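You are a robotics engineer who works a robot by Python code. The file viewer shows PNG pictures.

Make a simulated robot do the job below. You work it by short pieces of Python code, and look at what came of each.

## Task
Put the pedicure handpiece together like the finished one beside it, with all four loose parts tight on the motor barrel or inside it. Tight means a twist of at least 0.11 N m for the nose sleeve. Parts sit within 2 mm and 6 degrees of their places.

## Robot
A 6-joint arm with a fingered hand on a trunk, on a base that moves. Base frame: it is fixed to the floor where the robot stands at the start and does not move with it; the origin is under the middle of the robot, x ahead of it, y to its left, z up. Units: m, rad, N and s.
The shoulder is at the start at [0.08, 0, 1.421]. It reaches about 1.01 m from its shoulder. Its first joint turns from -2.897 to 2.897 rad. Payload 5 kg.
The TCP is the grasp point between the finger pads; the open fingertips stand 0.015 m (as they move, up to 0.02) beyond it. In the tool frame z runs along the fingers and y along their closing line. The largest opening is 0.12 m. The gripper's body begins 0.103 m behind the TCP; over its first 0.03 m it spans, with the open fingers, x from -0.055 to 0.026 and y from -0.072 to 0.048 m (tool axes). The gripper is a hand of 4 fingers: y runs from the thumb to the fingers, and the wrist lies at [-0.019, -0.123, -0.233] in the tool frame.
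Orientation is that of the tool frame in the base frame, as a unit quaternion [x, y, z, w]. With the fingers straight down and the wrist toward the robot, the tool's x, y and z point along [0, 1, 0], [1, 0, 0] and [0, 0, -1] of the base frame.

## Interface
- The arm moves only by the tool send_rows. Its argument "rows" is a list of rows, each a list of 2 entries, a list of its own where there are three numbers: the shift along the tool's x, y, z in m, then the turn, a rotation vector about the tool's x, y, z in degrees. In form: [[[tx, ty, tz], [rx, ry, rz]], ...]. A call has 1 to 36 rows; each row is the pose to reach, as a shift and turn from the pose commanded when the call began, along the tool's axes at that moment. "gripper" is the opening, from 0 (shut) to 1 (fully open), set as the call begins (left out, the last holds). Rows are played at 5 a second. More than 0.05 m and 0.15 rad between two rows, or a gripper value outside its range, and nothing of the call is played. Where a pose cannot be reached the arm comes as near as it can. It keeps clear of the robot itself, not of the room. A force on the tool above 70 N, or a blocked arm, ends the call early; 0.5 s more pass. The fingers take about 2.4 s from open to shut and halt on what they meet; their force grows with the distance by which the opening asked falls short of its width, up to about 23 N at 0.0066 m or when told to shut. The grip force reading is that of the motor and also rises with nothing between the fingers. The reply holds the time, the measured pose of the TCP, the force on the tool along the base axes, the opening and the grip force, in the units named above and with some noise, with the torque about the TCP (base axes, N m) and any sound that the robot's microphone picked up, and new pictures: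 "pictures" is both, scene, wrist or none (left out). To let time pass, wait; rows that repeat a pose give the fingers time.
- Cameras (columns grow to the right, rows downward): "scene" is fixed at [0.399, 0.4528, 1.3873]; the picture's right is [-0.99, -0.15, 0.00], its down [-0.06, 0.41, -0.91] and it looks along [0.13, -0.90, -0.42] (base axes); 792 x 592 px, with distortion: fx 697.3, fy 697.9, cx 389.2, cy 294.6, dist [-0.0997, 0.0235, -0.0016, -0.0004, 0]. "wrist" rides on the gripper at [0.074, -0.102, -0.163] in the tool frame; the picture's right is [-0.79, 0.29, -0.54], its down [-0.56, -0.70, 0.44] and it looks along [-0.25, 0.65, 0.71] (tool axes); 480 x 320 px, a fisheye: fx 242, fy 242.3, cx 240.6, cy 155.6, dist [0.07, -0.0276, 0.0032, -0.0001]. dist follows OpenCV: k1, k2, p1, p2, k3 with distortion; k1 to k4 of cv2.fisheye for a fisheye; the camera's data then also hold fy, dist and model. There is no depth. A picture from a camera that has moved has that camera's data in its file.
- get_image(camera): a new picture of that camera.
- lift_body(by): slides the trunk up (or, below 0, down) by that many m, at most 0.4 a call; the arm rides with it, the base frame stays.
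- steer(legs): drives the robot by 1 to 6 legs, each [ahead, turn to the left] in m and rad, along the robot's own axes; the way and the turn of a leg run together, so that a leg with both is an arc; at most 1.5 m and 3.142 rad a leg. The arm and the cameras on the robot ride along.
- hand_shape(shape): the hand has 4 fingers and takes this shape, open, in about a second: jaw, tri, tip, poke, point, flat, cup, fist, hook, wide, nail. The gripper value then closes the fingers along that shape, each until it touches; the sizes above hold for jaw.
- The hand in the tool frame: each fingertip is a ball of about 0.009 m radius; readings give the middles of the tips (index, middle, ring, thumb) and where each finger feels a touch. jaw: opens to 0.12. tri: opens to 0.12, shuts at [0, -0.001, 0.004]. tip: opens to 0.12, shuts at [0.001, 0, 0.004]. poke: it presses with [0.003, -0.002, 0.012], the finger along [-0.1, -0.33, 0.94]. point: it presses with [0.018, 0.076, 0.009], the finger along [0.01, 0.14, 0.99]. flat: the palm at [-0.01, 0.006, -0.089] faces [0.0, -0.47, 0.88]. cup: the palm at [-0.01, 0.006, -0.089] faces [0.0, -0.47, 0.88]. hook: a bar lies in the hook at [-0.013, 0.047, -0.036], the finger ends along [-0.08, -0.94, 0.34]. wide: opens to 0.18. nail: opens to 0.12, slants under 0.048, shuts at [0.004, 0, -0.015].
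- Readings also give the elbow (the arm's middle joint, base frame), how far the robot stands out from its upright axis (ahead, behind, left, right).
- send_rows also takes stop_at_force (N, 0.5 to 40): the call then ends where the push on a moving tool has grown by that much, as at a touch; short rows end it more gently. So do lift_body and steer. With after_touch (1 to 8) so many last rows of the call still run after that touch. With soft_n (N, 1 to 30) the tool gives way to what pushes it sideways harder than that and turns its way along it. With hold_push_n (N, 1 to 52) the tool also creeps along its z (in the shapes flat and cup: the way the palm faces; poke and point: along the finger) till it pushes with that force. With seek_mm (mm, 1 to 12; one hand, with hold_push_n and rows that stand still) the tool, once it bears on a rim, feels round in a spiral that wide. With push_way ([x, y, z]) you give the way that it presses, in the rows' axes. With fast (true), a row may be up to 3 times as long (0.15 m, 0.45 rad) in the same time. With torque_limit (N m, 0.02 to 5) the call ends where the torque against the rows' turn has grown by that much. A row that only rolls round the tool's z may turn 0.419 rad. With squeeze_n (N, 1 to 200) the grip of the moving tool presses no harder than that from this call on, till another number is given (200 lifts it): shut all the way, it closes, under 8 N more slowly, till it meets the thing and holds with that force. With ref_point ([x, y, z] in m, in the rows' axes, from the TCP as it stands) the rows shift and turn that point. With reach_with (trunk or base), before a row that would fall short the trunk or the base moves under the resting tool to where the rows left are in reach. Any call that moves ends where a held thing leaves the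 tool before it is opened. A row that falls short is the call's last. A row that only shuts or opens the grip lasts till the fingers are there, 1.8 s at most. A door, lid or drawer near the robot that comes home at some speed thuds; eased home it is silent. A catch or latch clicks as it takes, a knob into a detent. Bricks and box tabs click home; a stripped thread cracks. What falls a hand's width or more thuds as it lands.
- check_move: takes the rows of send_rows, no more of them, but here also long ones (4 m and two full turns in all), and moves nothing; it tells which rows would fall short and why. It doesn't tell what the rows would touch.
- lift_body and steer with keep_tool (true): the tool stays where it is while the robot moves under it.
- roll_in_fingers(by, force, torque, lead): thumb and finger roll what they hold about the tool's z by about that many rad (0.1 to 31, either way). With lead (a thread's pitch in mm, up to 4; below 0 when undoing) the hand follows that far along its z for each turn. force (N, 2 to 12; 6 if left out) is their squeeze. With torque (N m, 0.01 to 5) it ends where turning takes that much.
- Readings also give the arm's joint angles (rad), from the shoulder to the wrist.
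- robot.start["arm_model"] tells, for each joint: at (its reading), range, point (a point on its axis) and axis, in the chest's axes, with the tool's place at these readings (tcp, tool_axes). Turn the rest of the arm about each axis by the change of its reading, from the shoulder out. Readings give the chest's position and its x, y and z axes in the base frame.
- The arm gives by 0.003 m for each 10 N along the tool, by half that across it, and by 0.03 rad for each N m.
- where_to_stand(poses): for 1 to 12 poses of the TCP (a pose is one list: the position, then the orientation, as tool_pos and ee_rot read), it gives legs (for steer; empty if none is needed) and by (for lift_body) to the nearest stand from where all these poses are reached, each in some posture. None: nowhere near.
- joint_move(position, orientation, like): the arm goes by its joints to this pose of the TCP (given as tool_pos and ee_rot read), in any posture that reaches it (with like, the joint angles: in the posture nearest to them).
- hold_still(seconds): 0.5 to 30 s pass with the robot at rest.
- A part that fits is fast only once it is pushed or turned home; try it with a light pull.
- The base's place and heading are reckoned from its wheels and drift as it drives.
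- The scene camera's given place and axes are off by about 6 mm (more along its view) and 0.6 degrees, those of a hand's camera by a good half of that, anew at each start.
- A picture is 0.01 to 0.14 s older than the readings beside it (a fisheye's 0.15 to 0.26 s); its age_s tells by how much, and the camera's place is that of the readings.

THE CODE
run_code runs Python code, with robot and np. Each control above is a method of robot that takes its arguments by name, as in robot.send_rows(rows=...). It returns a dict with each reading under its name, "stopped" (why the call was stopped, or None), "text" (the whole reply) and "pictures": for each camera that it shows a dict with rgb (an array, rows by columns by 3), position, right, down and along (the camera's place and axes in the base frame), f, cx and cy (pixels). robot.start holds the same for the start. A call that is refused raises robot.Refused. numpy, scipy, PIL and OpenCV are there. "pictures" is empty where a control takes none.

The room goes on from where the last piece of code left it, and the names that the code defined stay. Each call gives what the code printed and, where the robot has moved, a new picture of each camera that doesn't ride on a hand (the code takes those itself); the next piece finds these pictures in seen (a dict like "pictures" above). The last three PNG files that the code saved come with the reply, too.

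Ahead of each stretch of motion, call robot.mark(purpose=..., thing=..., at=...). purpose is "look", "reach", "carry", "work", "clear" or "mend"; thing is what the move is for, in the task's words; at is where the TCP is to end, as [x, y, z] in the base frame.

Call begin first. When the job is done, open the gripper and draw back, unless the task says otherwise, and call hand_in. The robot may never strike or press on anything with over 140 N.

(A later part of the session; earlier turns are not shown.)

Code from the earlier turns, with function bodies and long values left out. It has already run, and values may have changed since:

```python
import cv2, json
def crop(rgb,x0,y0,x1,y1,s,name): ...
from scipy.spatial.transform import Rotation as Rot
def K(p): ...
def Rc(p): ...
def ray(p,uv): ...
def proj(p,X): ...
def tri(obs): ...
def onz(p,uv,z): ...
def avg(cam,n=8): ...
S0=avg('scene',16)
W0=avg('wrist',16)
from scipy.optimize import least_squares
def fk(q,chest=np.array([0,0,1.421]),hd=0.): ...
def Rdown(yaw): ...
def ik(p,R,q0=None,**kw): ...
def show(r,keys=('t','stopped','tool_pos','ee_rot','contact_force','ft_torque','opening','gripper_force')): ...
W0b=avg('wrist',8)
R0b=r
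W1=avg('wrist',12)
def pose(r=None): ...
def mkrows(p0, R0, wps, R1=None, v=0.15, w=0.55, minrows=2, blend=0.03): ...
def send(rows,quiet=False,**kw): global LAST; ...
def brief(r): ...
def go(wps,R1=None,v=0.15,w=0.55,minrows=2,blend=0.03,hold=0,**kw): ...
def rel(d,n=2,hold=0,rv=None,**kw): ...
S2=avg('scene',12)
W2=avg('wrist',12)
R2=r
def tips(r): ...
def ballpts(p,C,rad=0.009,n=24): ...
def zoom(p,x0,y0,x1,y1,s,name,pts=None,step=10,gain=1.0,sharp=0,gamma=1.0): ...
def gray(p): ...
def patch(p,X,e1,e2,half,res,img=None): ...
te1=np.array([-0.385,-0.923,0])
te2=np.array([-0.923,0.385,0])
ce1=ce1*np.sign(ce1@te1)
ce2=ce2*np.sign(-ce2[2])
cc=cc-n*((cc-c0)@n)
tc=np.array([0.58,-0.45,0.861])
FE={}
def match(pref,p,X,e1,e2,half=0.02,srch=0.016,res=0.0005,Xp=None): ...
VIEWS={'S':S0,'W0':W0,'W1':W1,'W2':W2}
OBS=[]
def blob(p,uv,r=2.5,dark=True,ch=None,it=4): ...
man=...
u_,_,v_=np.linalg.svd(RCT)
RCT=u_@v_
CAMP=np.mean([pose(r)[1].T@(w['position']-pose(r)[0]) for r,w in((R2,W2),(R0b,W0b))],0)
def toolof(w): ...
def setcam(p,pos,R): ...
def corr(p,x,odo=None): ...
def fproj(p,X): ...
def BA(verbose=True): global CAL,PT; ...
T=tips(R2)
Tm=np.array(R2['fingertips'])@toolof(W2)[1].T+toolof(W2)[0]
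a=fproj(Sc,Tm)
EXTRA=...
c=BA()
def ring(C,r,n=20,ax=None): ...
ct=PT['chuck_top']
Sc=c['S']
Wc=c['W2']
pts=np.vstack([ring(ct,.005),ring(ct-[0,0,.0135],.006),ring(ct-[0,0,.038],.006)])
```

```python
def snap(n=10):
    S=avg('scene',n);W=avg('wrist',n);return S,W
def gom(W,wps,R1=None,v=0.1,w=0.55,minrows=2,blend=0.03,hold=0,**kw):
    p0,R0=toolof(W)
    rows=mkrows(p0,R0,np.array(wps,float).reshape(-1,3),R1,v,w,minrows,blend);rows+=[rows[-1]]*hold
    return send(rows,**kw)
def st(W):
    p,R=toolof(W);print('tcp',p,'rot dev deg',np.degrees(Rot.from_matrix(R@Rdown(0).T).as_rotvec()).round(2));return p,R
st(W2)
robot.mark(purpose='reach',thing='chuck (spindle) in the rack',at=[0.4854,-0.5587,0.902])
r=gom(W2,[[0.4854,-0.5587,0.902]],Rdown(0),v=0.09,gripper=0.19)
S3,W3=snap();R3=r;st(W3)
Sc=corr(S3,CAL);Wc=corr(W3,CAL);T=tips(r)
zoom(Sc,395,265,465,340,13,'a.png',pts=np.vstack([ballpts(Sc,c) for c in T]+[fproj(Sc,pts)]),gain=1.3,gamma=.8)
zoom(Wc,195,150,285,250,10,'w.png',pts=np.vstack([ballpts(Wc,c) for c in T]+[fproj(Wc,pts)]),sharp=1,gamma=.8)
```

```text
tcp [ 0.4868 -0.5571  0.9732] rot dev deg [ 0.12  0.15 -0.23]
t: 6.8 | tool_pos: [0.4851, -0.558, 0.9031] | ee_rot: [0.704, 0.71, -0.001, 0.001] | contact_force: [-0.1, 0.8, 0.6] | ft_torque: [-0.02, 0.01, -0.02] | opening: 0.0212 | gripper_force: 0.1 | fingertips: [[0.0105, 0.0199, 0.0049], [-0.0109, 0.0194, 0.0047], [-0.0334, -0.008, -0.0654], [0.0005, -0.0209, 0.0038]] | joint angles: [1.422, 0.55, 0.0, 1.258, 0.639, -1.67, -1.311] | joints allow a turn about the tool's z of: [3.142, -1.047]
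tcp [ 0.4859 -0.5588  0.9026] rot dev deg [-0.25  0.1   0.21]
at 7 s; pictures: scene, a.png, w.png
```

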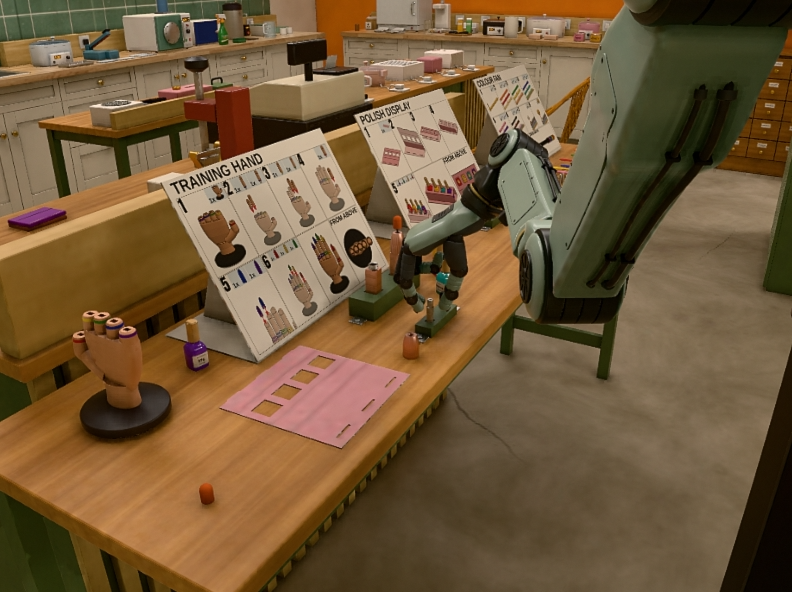

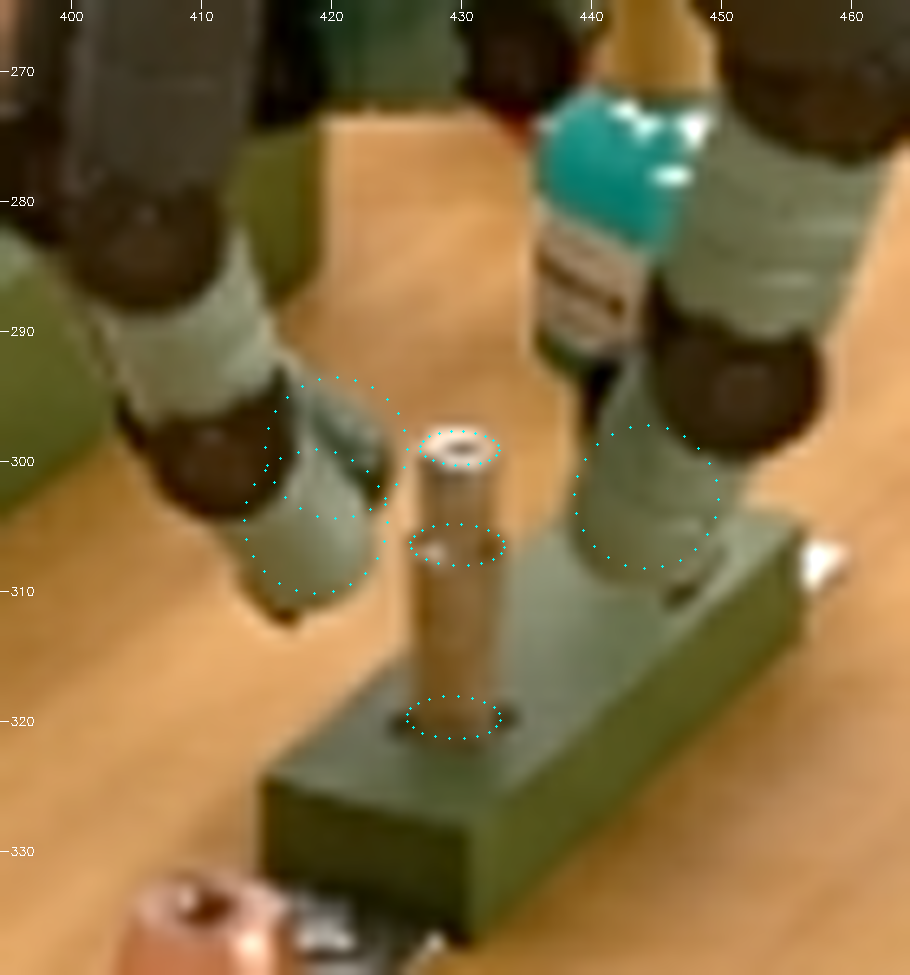

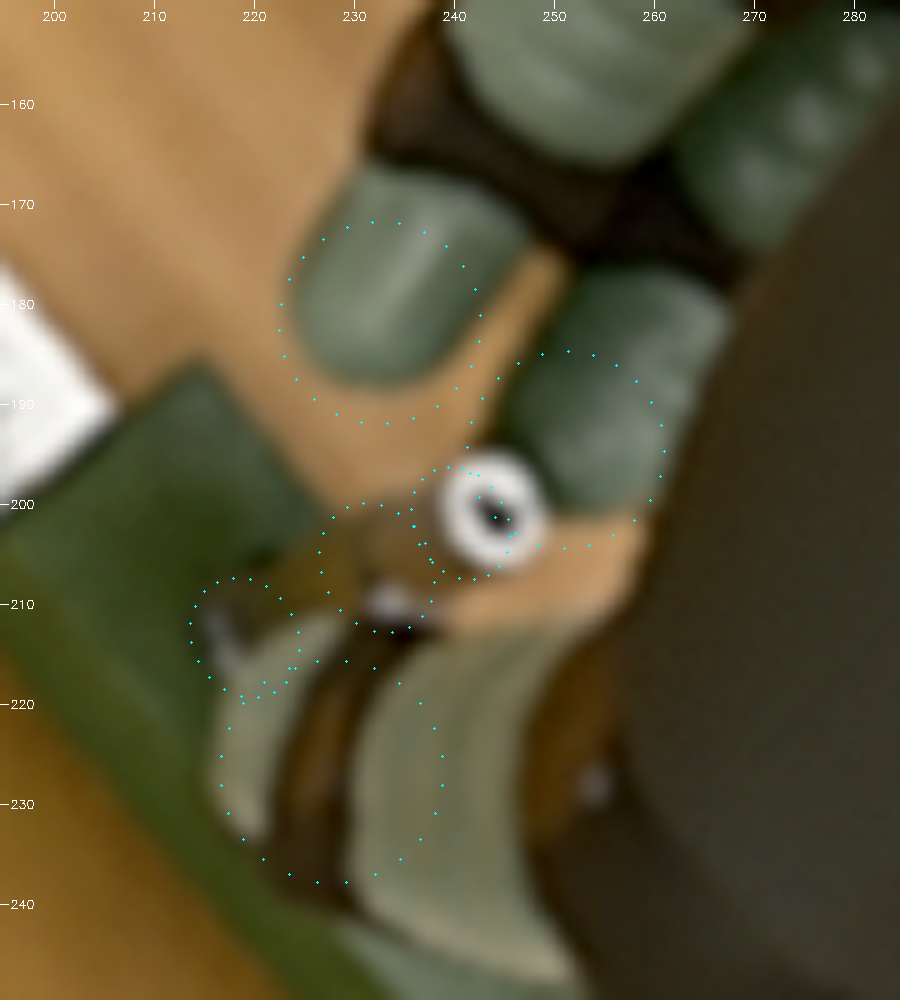

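```python
ps=[robot.get_image(camera='wrist')['pictures']['wrist'] for i in range(5)]
for p in ps: print(p['position'],p['along'],toolof(p)[0])
print('fk',fk(R3['joint angles'],chest=np.array(R3['chest position']),hd=0.003)[0],R3['chest position'],R3['chest axes'],R3['robot x, y, heading'])
print('fk',fk(R2['joint angles'],chest=np.array(R2['chest position']),hd=0.003)[0],R2['chest position'],R2['chest axes'],R2['robot x, y, heading'])
def addview(name,W,ref='W2',thr=0.9):
    VIEWS[name]=W;Wc=corr(W,CAL);n=0
    for k,(X,e1,e2) in FE.items():
        if k not in PT: continue
        rv=ref if any(o[0]==ref and o[1]==k for o in OBS) else 'W1'
        if not any(o[0]==rv and o[1]==k for o in OBS): continue
        uv,s=match(CAMS[rv],Wc,PT[k],e1,e2,srch=0.01)
        if s>thr and 5<uv[0]<475 and 5<uv[1]<315: OBS.append((name,k,uv,0.3));n+=1;print(k,(uv-fproj(Wc,PT[k])[0]).round(1),end=' ')
    print(n,'matches')
CAMS=c
addview('W3',W3)
zoom(W3,0,0,480,320,3,'w.png',step=20,sharp=1,pts=fproj(Wc,np.array(list(PT.values()))))
```

```text
[ 0.3848 -0.4853  1.0647] [ 0.6535 -0.2502 -0.7144] [ 0.4859 -0.5588  0.9026]
[ 0.3848 -0.4853  1.0647] [ 0.6535 -0.2502 -0.7144] [ 0.4859 -0.5588  0.9026]
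[ 0.3848 -0.4853  1.0647] [ 0.6535 -0.2502 -0.7144] [ 0.4859 -0.5588  0.9026]
[ 0.3848 -0.4853  1.0647] [ 0.6535 -0.2502 -0.7144] [ 0.4859 -0.5588  0.9026]
[ 0.3848 -0.4853  1.0647] [ 0.6535 -0.2502 -0.7144] [ 0.4859 -0.5588  0.9026]
fk [ 0.4827 -0.5583  0.9027] [0.1919, 0.0006, 1.4203] [[1.0, 0.006, 0.0], [-0.006, 1.0, 0.0002], [0.0, -0.0002, 1.0]] [0.1914, -0.0027, 0.003]
fk [ 0.4831 -0.5573  0.9726] [0.1919, 0.0005, 1.4203] [[1.0, 0.006, 0.0], [-0.006, 1.0, 0.0002], [0.0, -0.0002, 1.0]] [0.1914, -0.0027, 0.003]
c2 [ 2.4 -1.2] c5 [ 2.3 -1.4] c7 [ 2.2 -1.5] c10 [ 2.3 -1.1] c11 [ 2.4 -1.3] c12 [ 2.6 -1.3] c14 [ 2.  -1.4] c15 [ 2.4 -1.5] c22 [ 2.4 -1.5] t1 [ 1.3 -1.6] t2 [ 1.2 -1.4] t4 [ 0.7 -1.8] t5 [ 0.3 -2.2] t6 [ 0.8 -1.7] t8 [ 1.6 -1.8] t9 [ 0.7 -1.9] t10 [ 0.5 -1.9] 17 matches
at 7 s; pictures: w.png
```

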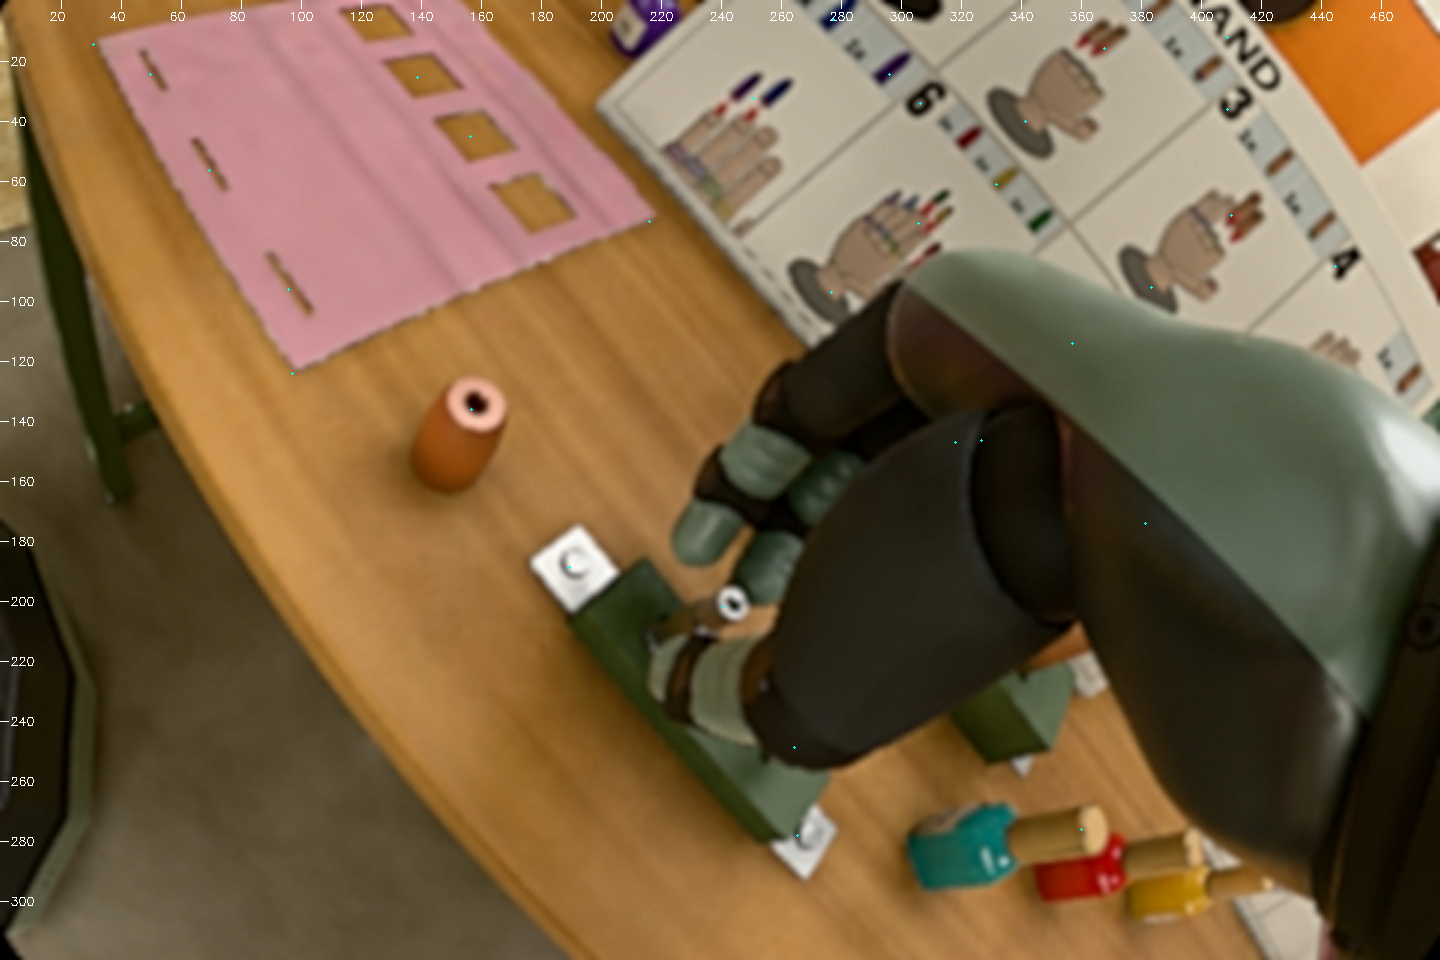

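```python
def corr(p,x,odo=None):
    if p['model']=='fisheye':
        t,R=toolof(p)
        if odo is not None: t=t+odo[:3];R=Rot.from_rotvec(odo[3:6]).as_matrix()@R
        q=setcam(p,t+R@(CAMP+x[0:3]),R@Rot.from_rotvec(x[3:6]).as_matrix()@RCT);q['t']=t;q['R']=R
        return q
    return setcam(p,p['position']+x[6:9],Rot.from_rotvec(x[9:12]).as_matrix()@Rc(p))
def BA(verbose=True):
    global CAL,PT,CAMS
    names=[k for k in dict.fromkeys(o[1] for o in OBS) if sum(o[1]==k for o in OBS)>=2]
    X0=np.array([PT[k] if k in PT else tri([(VIEWS[o[0]],o[2]) for o in OBS if o[1]==k])[0] for k in names])
    wv=[v for v in VIEWS if v!='S']
    by={v:[o for o in OBS if o[0]==v and o[1] in names] for v in VIEWS}
    ix={v:[names.index(o[1]) for o in by[v]] for v in VIEWS}
    uv={v:np.array([o[2] for o in by[v]]).reshape(-1,2) for v in VIEWS};sg={v:np.array([o[3] for o in by[v]]).reshape(-1,1) for v in VIEWS}
    nc=12+6*len(wv)
    pr=np.r_[[.0025]*3,[.005]*3,[.005,.012,.006],[.009]*3]
    for v in wv: pr=np.r_[pr,([.004,.004,.0007,.003,.003,.005] if v=='W0' else [.001]*3+[.003]*3 if v=='W1' else [.0006]*3+[.003]*3)]
    def cams(x): return {v:corr(VIEWS[v],x,None if v=='S' else x[12+6*wv.index(v):18+6*wv.index(v)]) for v in VIEWS}
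    def f(x):
        X=x[nc:].reshape(-1,3);c=cams(x);res=[x[:nc]/pr]
        for v in VIEWS:
            if len(ix[v]):
                e=((fproj(c[v],X[ix[v]])-uv[v])/sg[v]).ravel();res.append(np.sign(e)*np.sqrt(8*(np.sqrt(1+e*e/4)-1)))
        for v,tv,Xt,u,s in EXTRA: res.append(((fproj(c[v],c[tv]['R']@Xt+c[tv]['t'])-u)/s).ravel())
        return np.concatenate(res)
    r=least_squares(f,np.r_[np.zeros(nc),X0.ravel()],x_scale=0.001)
    CAL=r.x[:12];PT=dict(zip(names,r.x[nc:].reshape(-1,3)));c=cams(r.x);CAMS=c
    if verbose:
        print('cal',r.x[:nc].reshape(-1,6)*1000)
        for v in VIEWS: print(v,'rms',np.sqrt(np.mean((fproj(c[v],r.x[nc:].reshape(-1,3)[ix[v]])-uv[v])**2)).round(2),end=' ')
        print()
        for k in names:
            if not k[1].isdigit() or k in('t4','t9'): print(k,PT[k])
        for v,tv,Xt,u,s in EXTRA: print(v,(fproj(c[v],c[tv]['R']@Xt+c[tv]['t'])-u).round(1),end=' ')
    return c
F2=np.array(R2['fingertips']);F3=np.array(R3['fingertips'])
E0=EXTRA
EXTRA=[('S','W2',F2[0],E0[0][2],.6),('S','W2',F2[3],E0[1][2],.6),('W2','W2',F2[0],np.array([234.,177.]),1.),('W2','W2',F2[1],np.array([255.5,189.5]),1.2),
 ('S','W3',F3[0],np.array([417.7,305.5]),.6),('S','W3',F3[3],np.array([444.3,303.5]),.6),('W3','W3',F3[0],np.array([232.7,179.3]),.8),('W3','W3',F3[1],np.array([253,192.]),1.2)]
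OBS+=[('W3','chuck_top',np.array([243.8,200.7]),.3),('W3','sleeve_top',blob(W3,(158.5,134),5),.3),('W3','scrA',np.array([191.3,187.7]),.4)]
c=BA()
print()
for v,r in(('W2',R2),('W3',R3)):
    print(v,c[v]['t'],np.degrees(Rot.from_matrix(c[v]['R']@Rdown(0).T).as_rotvec()),'read',np.degrees(Rot.from_matrix(pose(r)[1]@Rdown(0).T).as_rotvec()),'fk',np.degrees(Rot.from_matrix(fk(r['joint angles'])[1]@Rdown(0).T).as_rotvec()))
print('chuck in tool',c['W3']['R'].T@(PT['chuck_top']-c['W3']['t']))
```

```text
cal [[-1.5558 -1.8577  1.8943 -3.4044 -2.265   1.9125]
 [ 2.4826 15.5993  0.2943  3.2499 -8.9005 -4.9111]
 [-2.8735 -0.32   -0.2317 -1.0592  1.0801 -0.1439]
 [ 2.1014  0.3735 -0.2613 -0.9774 -0.1201  0.2937]
 [-0.6237 -0.4632  1.2286  0.9534 -4.257  -0.5799]
 [-0.1039  0.2969 -0.9672  0.3528  1.3255 -0.0262]]
S rms 0.13 W0 rms 0.15 W1 rms 0.15 W2 rms 0.17 W3 rms 0.11 
t4 [ 0.5733 -0.2624  0.849 ]
t9 [ 0.5039 -0.4125  0.8494]
sleeve_top [ 0.5089 -0.4712  0.8853]
chuck_top [ 0.4878 -0.56    0.905 ]
teal_top [ 0.4721 -0.7063  0.9265]
mand_head [ 0.4699 -0.6073  0.8861]
barrel_top [ 0.5917 -0.6246  0.9352]
cap [ 0.7017 -0.1121  0.8552]
scrA [ 0.5004 -0.5255  0.8544]
scrB [ 0.4568 -0.6415  0.8514]
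S [[ 0.1 -0.3]] S [[ 0.2 -0.5]] W2 [[ 0.4 -1.4]] W2 [[-0.5 -1.7]] S [[0.4 0.6]] S [[-0.6  0.5]] W3 [[0.6 1.1]] W3 [[-1.   1.3]] 
W2 [ 0.4862 -0.5575  0.9744] [ 0.1746 -0.0951 -0.267 ] read [ 0.081   0.081  -0.3242] fk [ 0.1614  0.168  -0.5992]
W3 [ 0.4858 -0.5585  0.9016] [-0.2279  0.1721  0.2087] read [-0.1621  0.      0.4862] fk [-0.1467  0.0957 -0.0551]
chuck in tool [-0.0014  0.002  -0.0034]
at 7 s; pictures: none, as the robot has not moved
```

```python
r=rel([0,-0.0013,0.0003],n=1,hold=5,gripper=0.0,squeeze_n=10)
S4,W4=snap();R4=r;st(W4)
Sc=corr(S4,CAL);Wc=corr(W4,CAL)
zoom(Sc,395,265,465,340,13,'a.png',gain=1.3,gamma=.8)
zoom(Wc,195,150,285,250,10,'w.png',sharp=1,gamma=.8)
```

```text
t: 8.5 | tool_pos: [0.4858, -0.5593, 0.9039] | ee_rot: [0.704, 0.71, -0.001, 0.001] | contact_force: [-0.1, 0.0, 0.2] | mean force: [0.2, -0.06, 0.41] | ft_torque: [-0.03, -0.01, -0.04] | opening: 0.0003 | gripper_force: 7.2 | fingertips: [[0.0106, 0.0072, 0.005], [-0.0119, 0.0037, 0.0031], [-0.0324, -0.0081, -0.0715], [0.0006, -0.0071, 0.0018]] | touch: [[0.0042, 0.0055, 0.0048], [-0.0046, 0.0059, 0.004], -, [-0.0001, 0.0015, 0.0032]] | joint angles: [1.422, 0.553, 0.0, 1.253, 0.641, -1.667, -1.314] | joints allow a turn about the tool's z of: [3.316, -0.873]
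tcp [ 0.4848 -0.5599  0.9018] rot dev deg [-0.26  0.14  0.12]
at 8 s; pictures: scene, a.png, w.png
```

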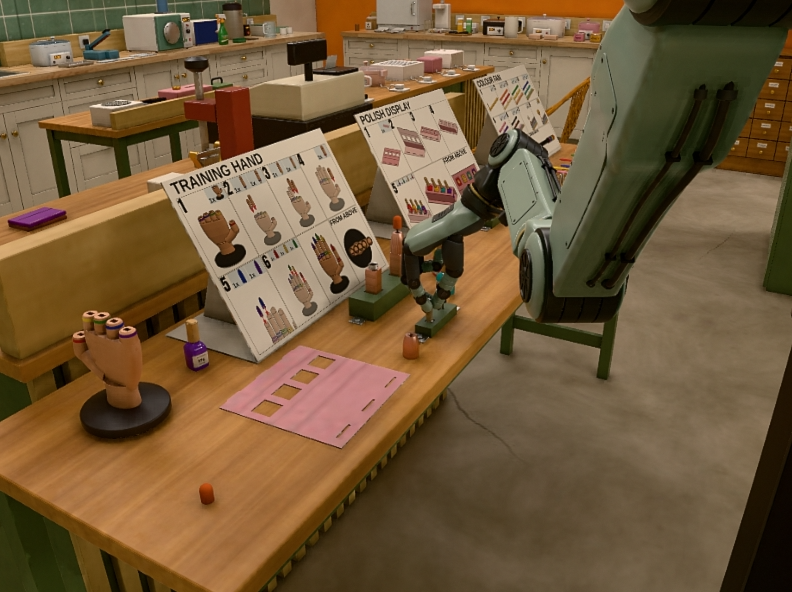

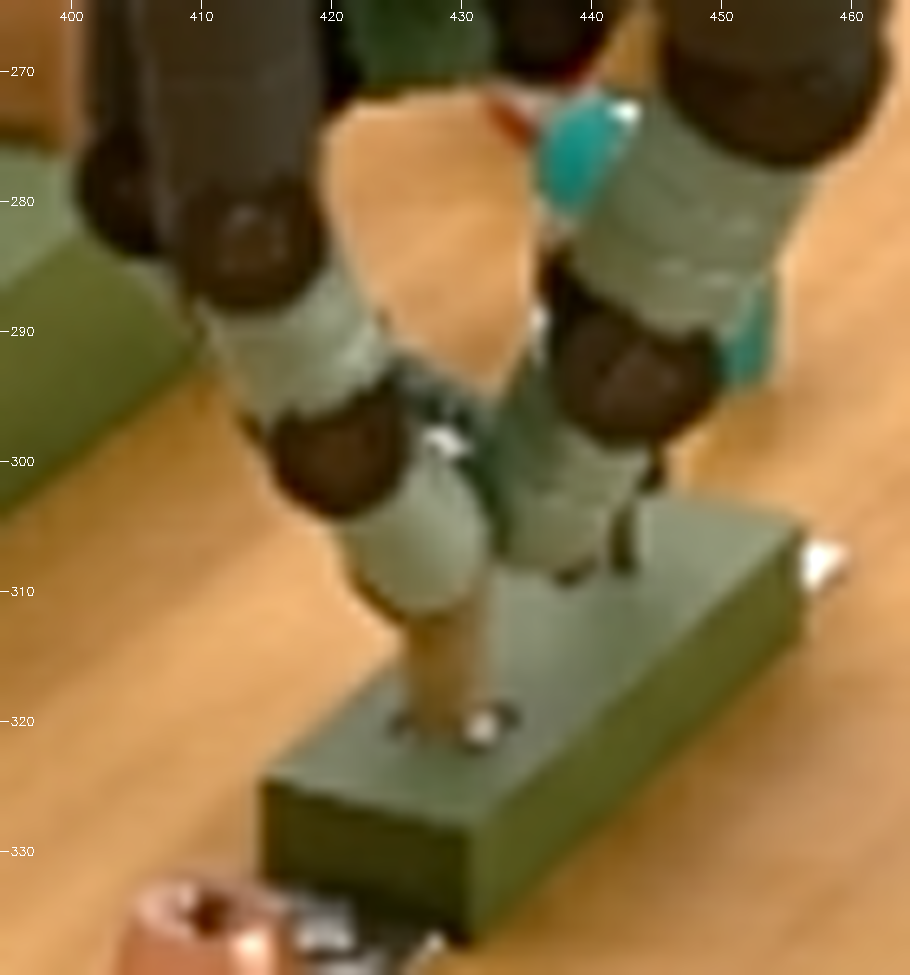

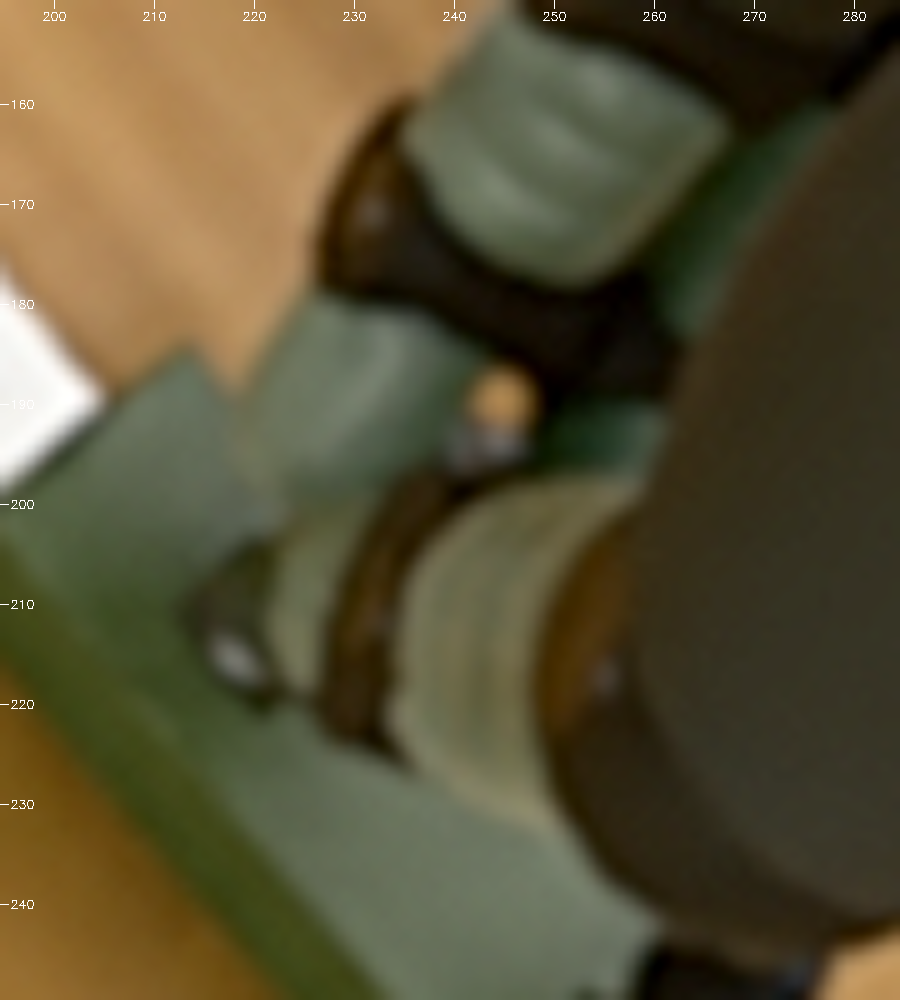

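```python
robot.mark(purpose='mend',thing='chuck (spindle): grip anew with a fingertip pinch',at=[0.4868,-0.56,0.935])
p0,R0=pose()
rows=[[[0,0,0],[0,0,0]]]*3+[[list(R0.T@np.array([0,0,d])),[0,0,0]] for d in(0.006,0.018,0.029,0.033)]
r=send(rows,gripper=0.25)
r=robot.hand_shape(shape='tip');LAST=r;brief(r)
S5,W5=snap();R5=r;st(W5)
zoom(S5,385,245,485,340,10,'a.png',gain=1.3,gamma=.8)
zoom(W5,0,0,480,320,3,'w.png',step=20,sharp=1)
```

```text
t: 10.9 | tool_pos: [0.4861, -0.5587, 0.9346] | ee_rot: [0.704, 0.71, -0.002, 0.001] | contact_force: [-1.4, 0.4, -0.4] | ft_torque: [-0.01, -0.01, -0.02] | opening: 0.0302 | gripper_force: 0.0 | fingertips: [[0.0112, 0.0246, 0.0052], [-0.0108, 0.0236, 0.0043], [-0.0325, -0.0076, -0.0659], [-0.0002, -0.0245, 0.0033]] | joint angles: [1.422, 0.565, 0.0, 1.326, 0.646, -1.737, -1.262] | joints allow a turn about the tool's z of: [2.967, -1.222]
t: 11.8 | tool_pos: [0.486, -0.5587, 0.9345] | ee_rot: [0.704, 0.71, -0.001, 0.001] | contact_force: [0.0, -0.6, -0.1] | ft_torque: [0.0, 0.01, -0.02] | opening: 0.1154 | gripper_force: 0.0 | fingertips: [[0.0007, 0.0688, 0.004], [-0.011, -0.0049, -0.0525], [-0.0325, -0.0076, -0.0659], [-0.0001, -0.0685, 0.0027]] | joint angles: [1.422, 0.565, 0.0, 1.326, 0.646, -1.737, -1.262]
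tcp [ 0.4854 -0.5599  0.9358] rot dev deg [-0.24  0.03  0.28]
at 12 s; pictures: scene, a.png, w.png
```

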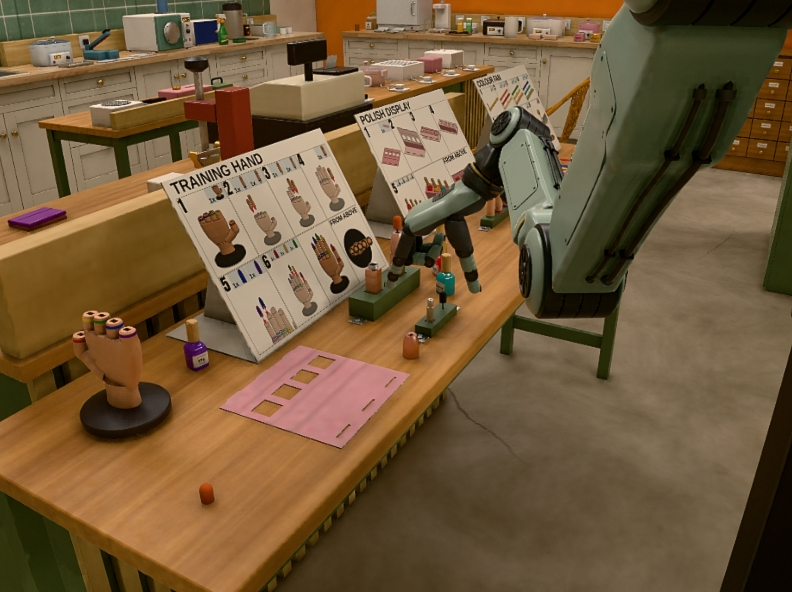

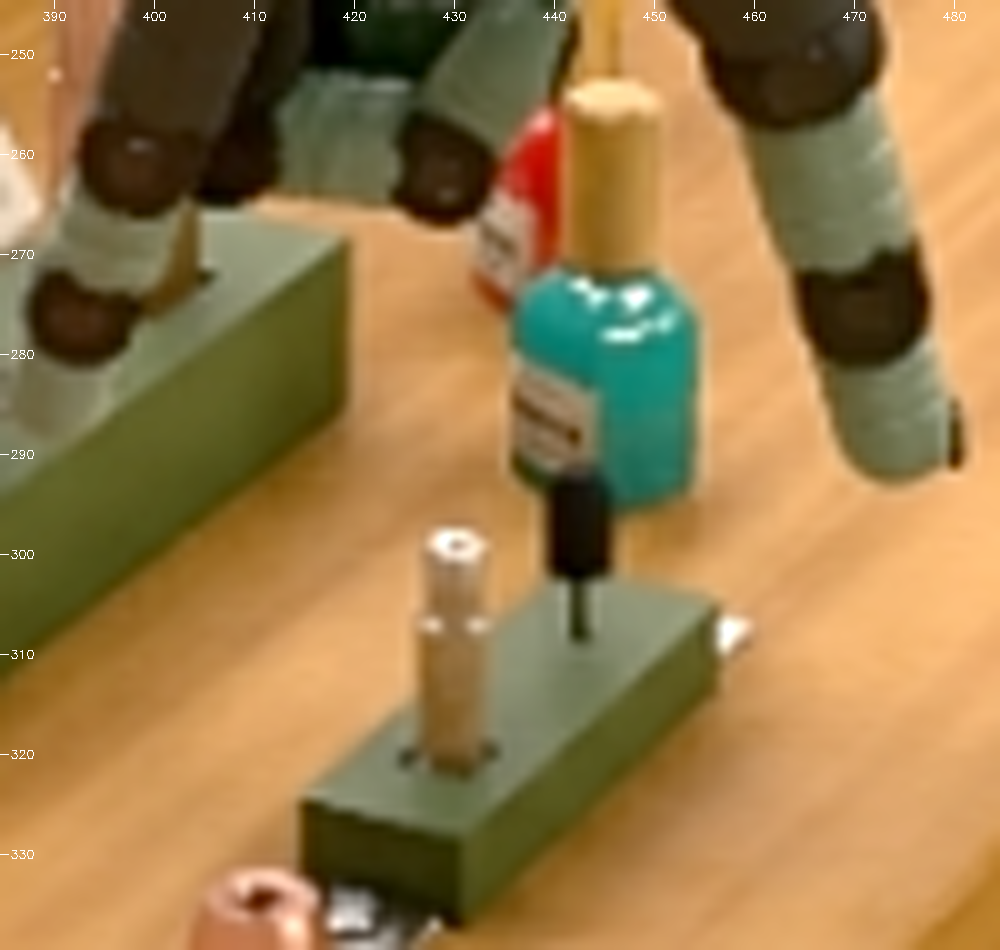

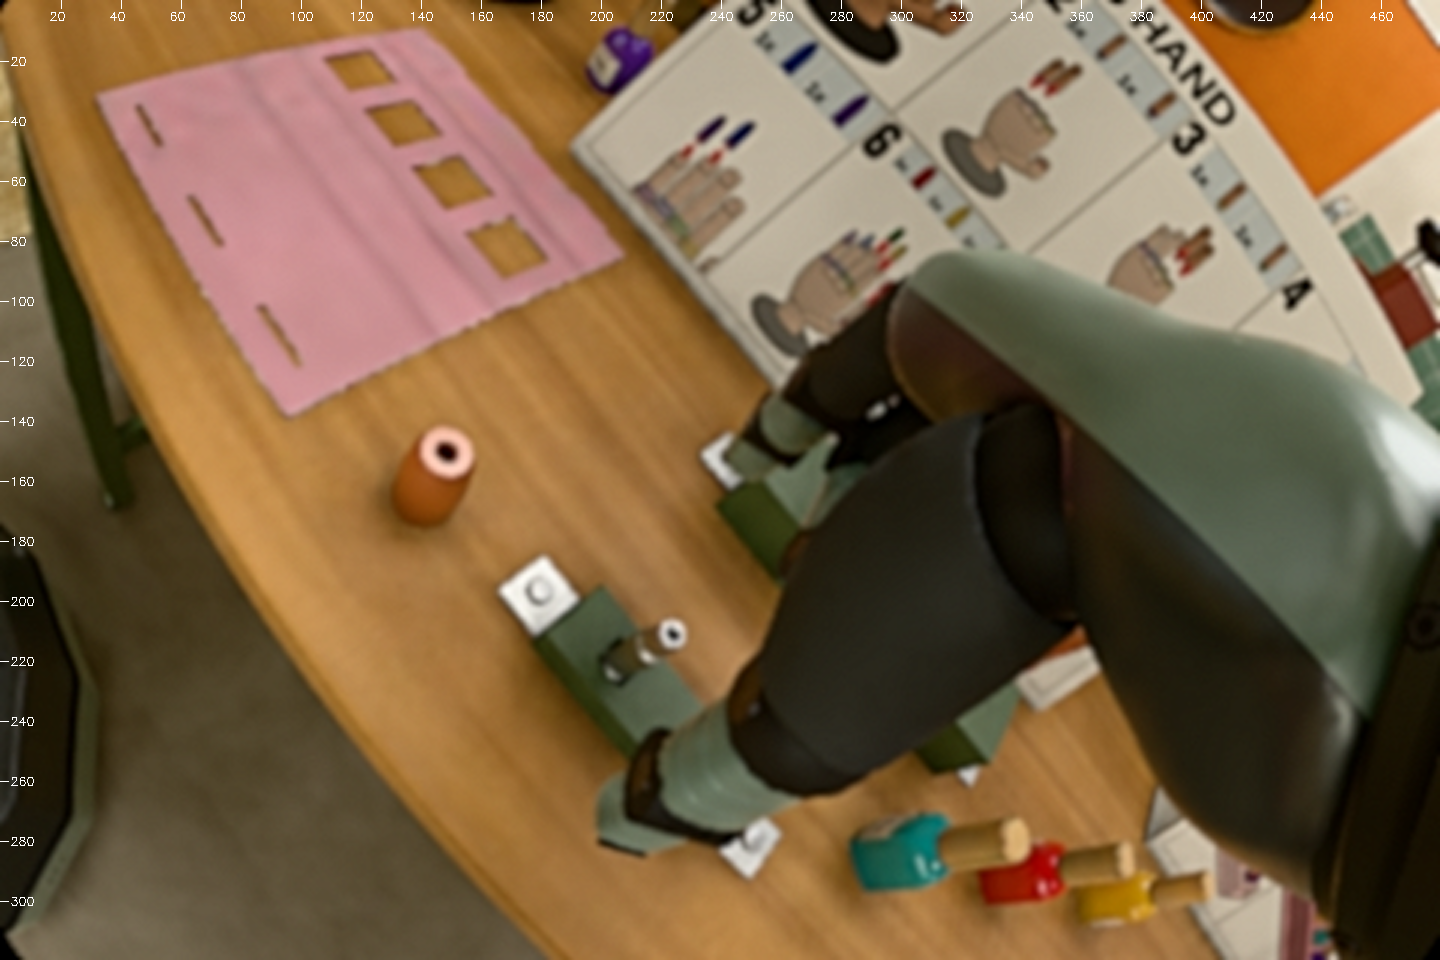

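```python
def locate(W,ref='W3',thr=0.9,extra=None,name=None):
    Wc=corr(W,CAL);ob=[]
    for k,(X,e1,e2) in FE.items():
        if k not in PT: continue
        rv=next((v for v in(ref,'W2','W1') if any(o[0]==v and o[1]==k for o in OBS)),None)
        if rv is None: continue
        u0=fproj(Wc,PT[k])[0]
        if not(12<u0[0]<468 and 12<u0[1]<308): continue
        uv,s=match(CAMS[rv],Wc,PT[k],e1,e2,srch=0.01)
        if s>thr: ob.append((k,uv))
    ob+=list((extra or {}).items())
    X=np.array([PT[k] for k,_ in ob]);U=np.array([u for _,u in ob])
    def f(x):
        e=((fproj(corr(W,CAL,x),X)-U)/.25).ravel()
        return np.r_[np.sign(e)*np.sqrt(8*(np.sqrt(1+e*e/4)-1)),x/np.r_[[.0008]*3,[.004]*3]]
    r=least_squares(f,np.zeros(6),x_scale=.001);q=corr(W,CAL,r.x)
    print('locate n',len(ob),'rms',np.sqrt(np.mean((fproj(q,X)-U)**2)).round(2),'t',q['t'],'rot',np.degrees(Rot.from_matrix(q['R']@Rdown(0).T).as_rotvec()).round(2),'corr',(r.x*1000).round(1))
    if name:
        VIEWS[name]=W
        for k,u in ob: OBS.append((name,k,np.array(u,float),0.3))
    return q
def sleeve_obs(W):
    u=fproj(corr(W,CAL),PT['sleeve_top'])[0];return {'sleeve_top':blob(W,u,4.5,it=8)}
L4=locate(W4,extra=sleeve_obs(W4))
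L5=locate(W5,extra={**sleeve_obs(W5),'scrA':(179.3,196.7)},name='W5')
u=blob(W5,(224,211),2.5);print(u,fproj(L5,PT['chuck_top']))
c=BA(False);L5=c['W5'];Sc=c['S']
X,e=tri([(L5,u),(Sc,(430.0,299.0))]);print(X,e,'tool',L5['R'].T@(X-L5['t']))
X2=onz(L5,u,PT['chuck_top'][2]);print(X2,L5['R'].T@(X2-L5['t']))
zoom(L5,185,190,245,245,16,'w.png',sharp=1,gamma=.8,pts=fproj(L5,np.vstack([ring(X,.005),ring(X-[0,0,.0135],.006),ring(X-[0,0,.038],.006)])))
```

```text
locate n 18 rms 0.18 t [ 0.4859 -0.5601  0.9014] rot [-0.45  0.16  0.19] corr [ 1.1 -0.2 -0.4 -3.3  0.5  1.3]
locate n 19 rms 0.17 t [ 0.4854 -0.5594  0.9342] rot [-0.37  0.18  0.2 ] corr [ 0.   0.5 -1.6 -2.3  2.6 -1.4]
[223.8793 211.1134] [[223.4154 210.43  ]]
[ 0.4878 -0.5611  0.9049] [0.0002, 0.0002] tool [-0.0013  0.0024  0.03  ]
[ 0.4876 -0.5609  0.9056] [-0.0011  0.0022  0.0293]
at 12 s; pictures: w.png
```

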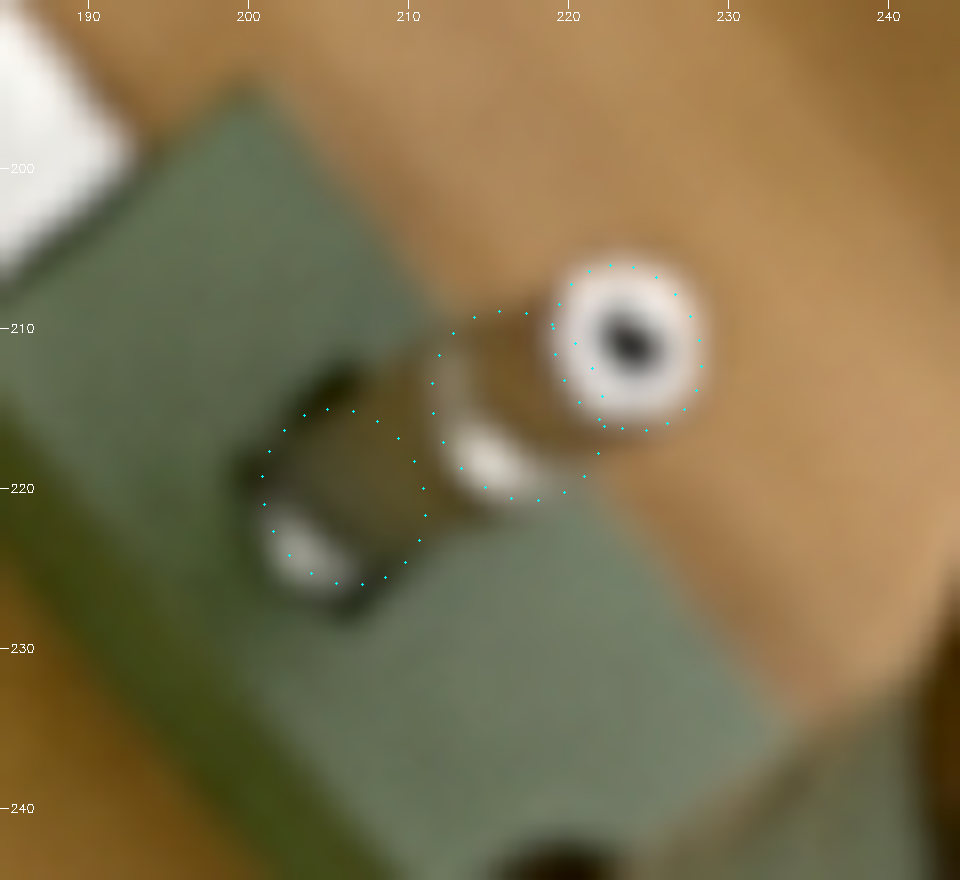

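```python
def tmove(d,n=4,hold=0,rv=(0,0,0),**kw):
    d=np.array(d,float);rv=np.array(rv,float);rows=[]
    for i in range(1,n+1):
        t=i/n;s=3*t*t-2*t**3 if n>2 else t
        rows.append([list(map(float,d*s)),list(map(float,rv*s))])
    return send(rows+[rows[-1]]*hold,**kw)
robot.mark(purpose='reach',thing='chuck (spindle) in the rack',at=[0.4877,-0.561,0.902])
r=tmove([-0.0016,0.0023,0.0327],n=9,gripper=0.18)
S6,W6=snap();R6=r;L6=locate(W6,extra=sleeve_obs(W6))
print('chuck in tool',L6['R'].T@((X+X2)/2-L6['t']))
zoom(S6,395,265,465,340,13,'a.png',gain=1.3,gamma=.8)
zoom(L6,195,150,285,250,10,'w.png',sharp=1,gamma=.8,pts=np.vstack([ballpts(L6,L6['t']+L6['R']@np.array(f),.007) for f in(r['fingertips'][0],r['fingertips'][3])]+[fproj(L6,ring(X,.005))]))
```

```text
t: 14.1 | tool_pos: [0.4878, -0.56, 0.9025] | ee_rot: [0.704, 0.71, -0.001, 0.001] | contact_force: [0.3, 1.4, 0.3] | ft_torque: [0.02, 0.01, -0.03] | opening: 0.0239 | gripper_force: 0.1 | fingertips: [[0.0005, 0.0194, 0.005], [-0.0117, -0.0035, -0.0561], [-0.0325, -0.0076, -0.0659], [-0.0004, -0.0208, 0.0031]] | joint angles: [1.419, 0.555, 0.0, 1.251, 0.639, -1.665, -1.312] | joints allow a turn about the tool's z of: [3.665, -0.873]
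locate n 19 rms 0.16 t [ 0.4865 -0.5601  0.9025] rot [-0.33  0.15  0.25] corr [-0.9  0.3 -1.7  1.2  1.8  1.6]
chuck in tool [-0.0009  0.0011 -0.0028]
at 14 s; pictures: scene, a.png, w.png
```

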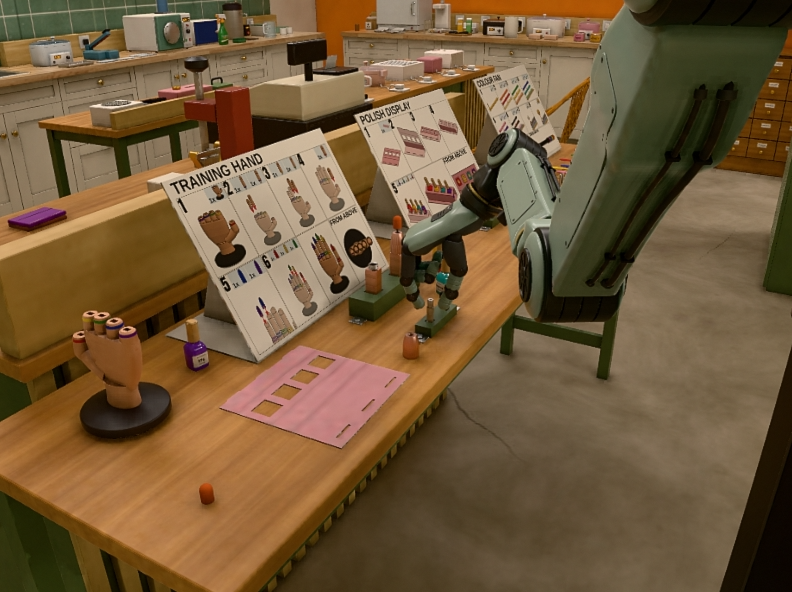

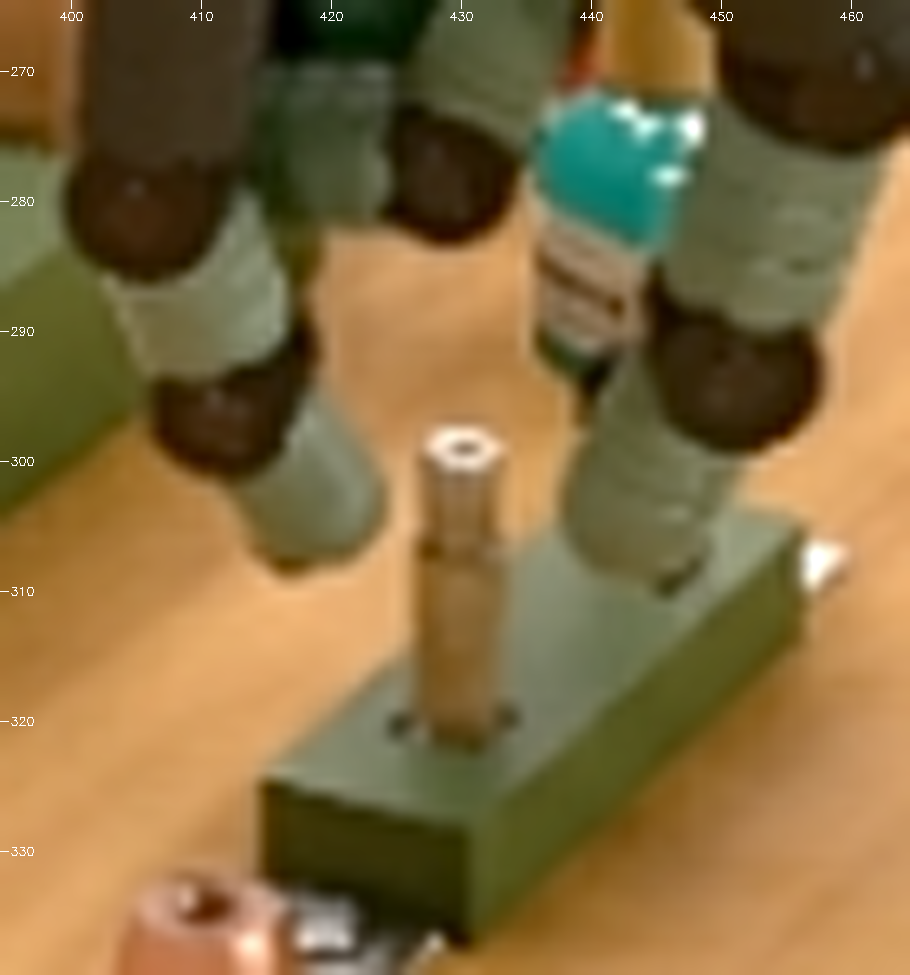

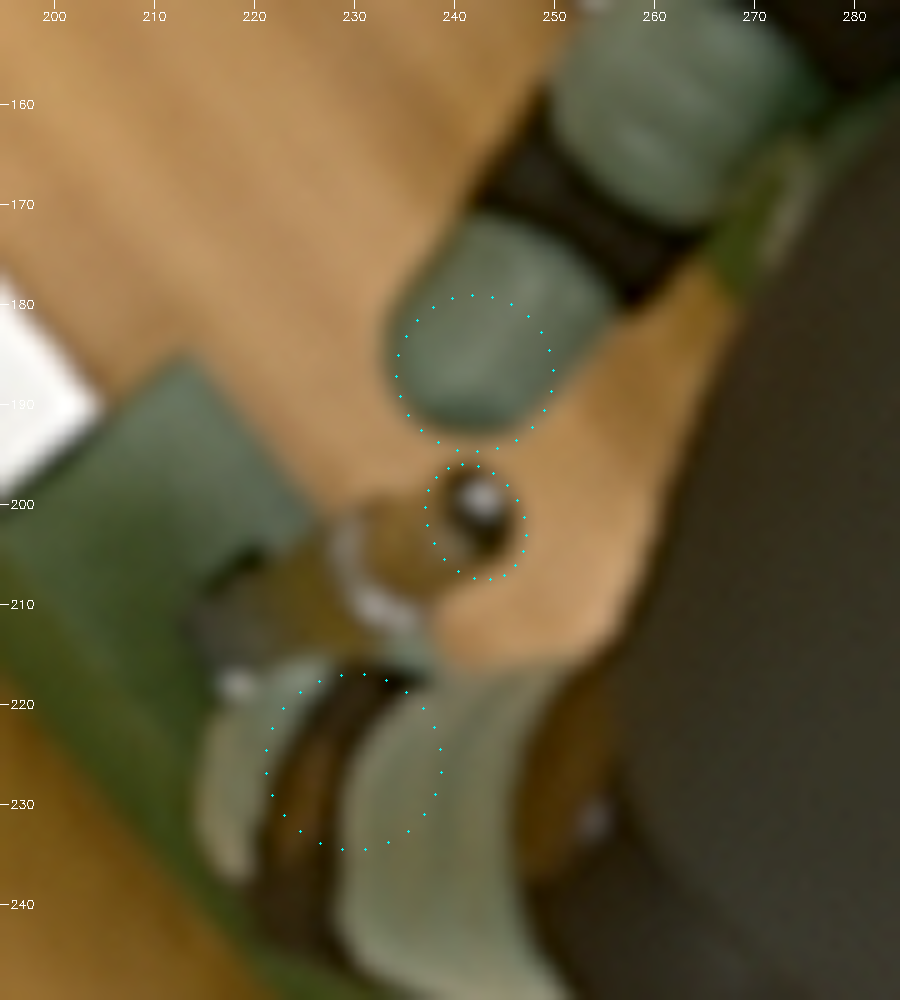

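```python
r=tmove([-0.0011,0.0012,0.0],n=1,hold=5,gripper=0.0,squeeze_n=16)
S7,W7=snap();R7=r;L7=locate(W7,extra=sleeve_obs(W7))
zoom(S7,395,265,465,340,13,'a.png',gain=1.3,gamma=.8)
zoom(L7,195,150,285,250,10,'w.png',sharp=1,gamma=.8)
```

```text
t: 15.8 | tool_pos: [0.4888, -0.5618, 0.9028] | ee_rot: [0.704, 0.71, -0.001, 0.001] | contact_force: [1.5, 0.5, 0.3] | mean force: [0.55, 0.18, 0.27] | ft_torque: [0.02, -0.04, -0.02] | opening: 0.0042 | gripper_force: 15.9 | fingertips: [[0.0017, 0.0095, 0.0048], [-0.0107, -0.0055, -0.0642], [-0.0326, -0.0079, -0.074], [-0.0012, -0.0127, 0.0028]] | touch: [[0.0017, 0.0042, 0.0069], -, -, [0.0006, -0.0056, 0.003]] | joint angles: [1.419, 0.56, 0.0, 1.239, 0.641, -1.66, -1.314] | joints allow a turn about the tool's z of: [3.665, -0.873]
locate n 19 rms 0.13 t [ 0.4883 -0.5619  0.9016] rot [-0.33  0.    0.24] corr [-0.8 -0.2 -0.  -1.   0.2  1.7]
at 16 s; pictures: scene, a.png, w.png
```

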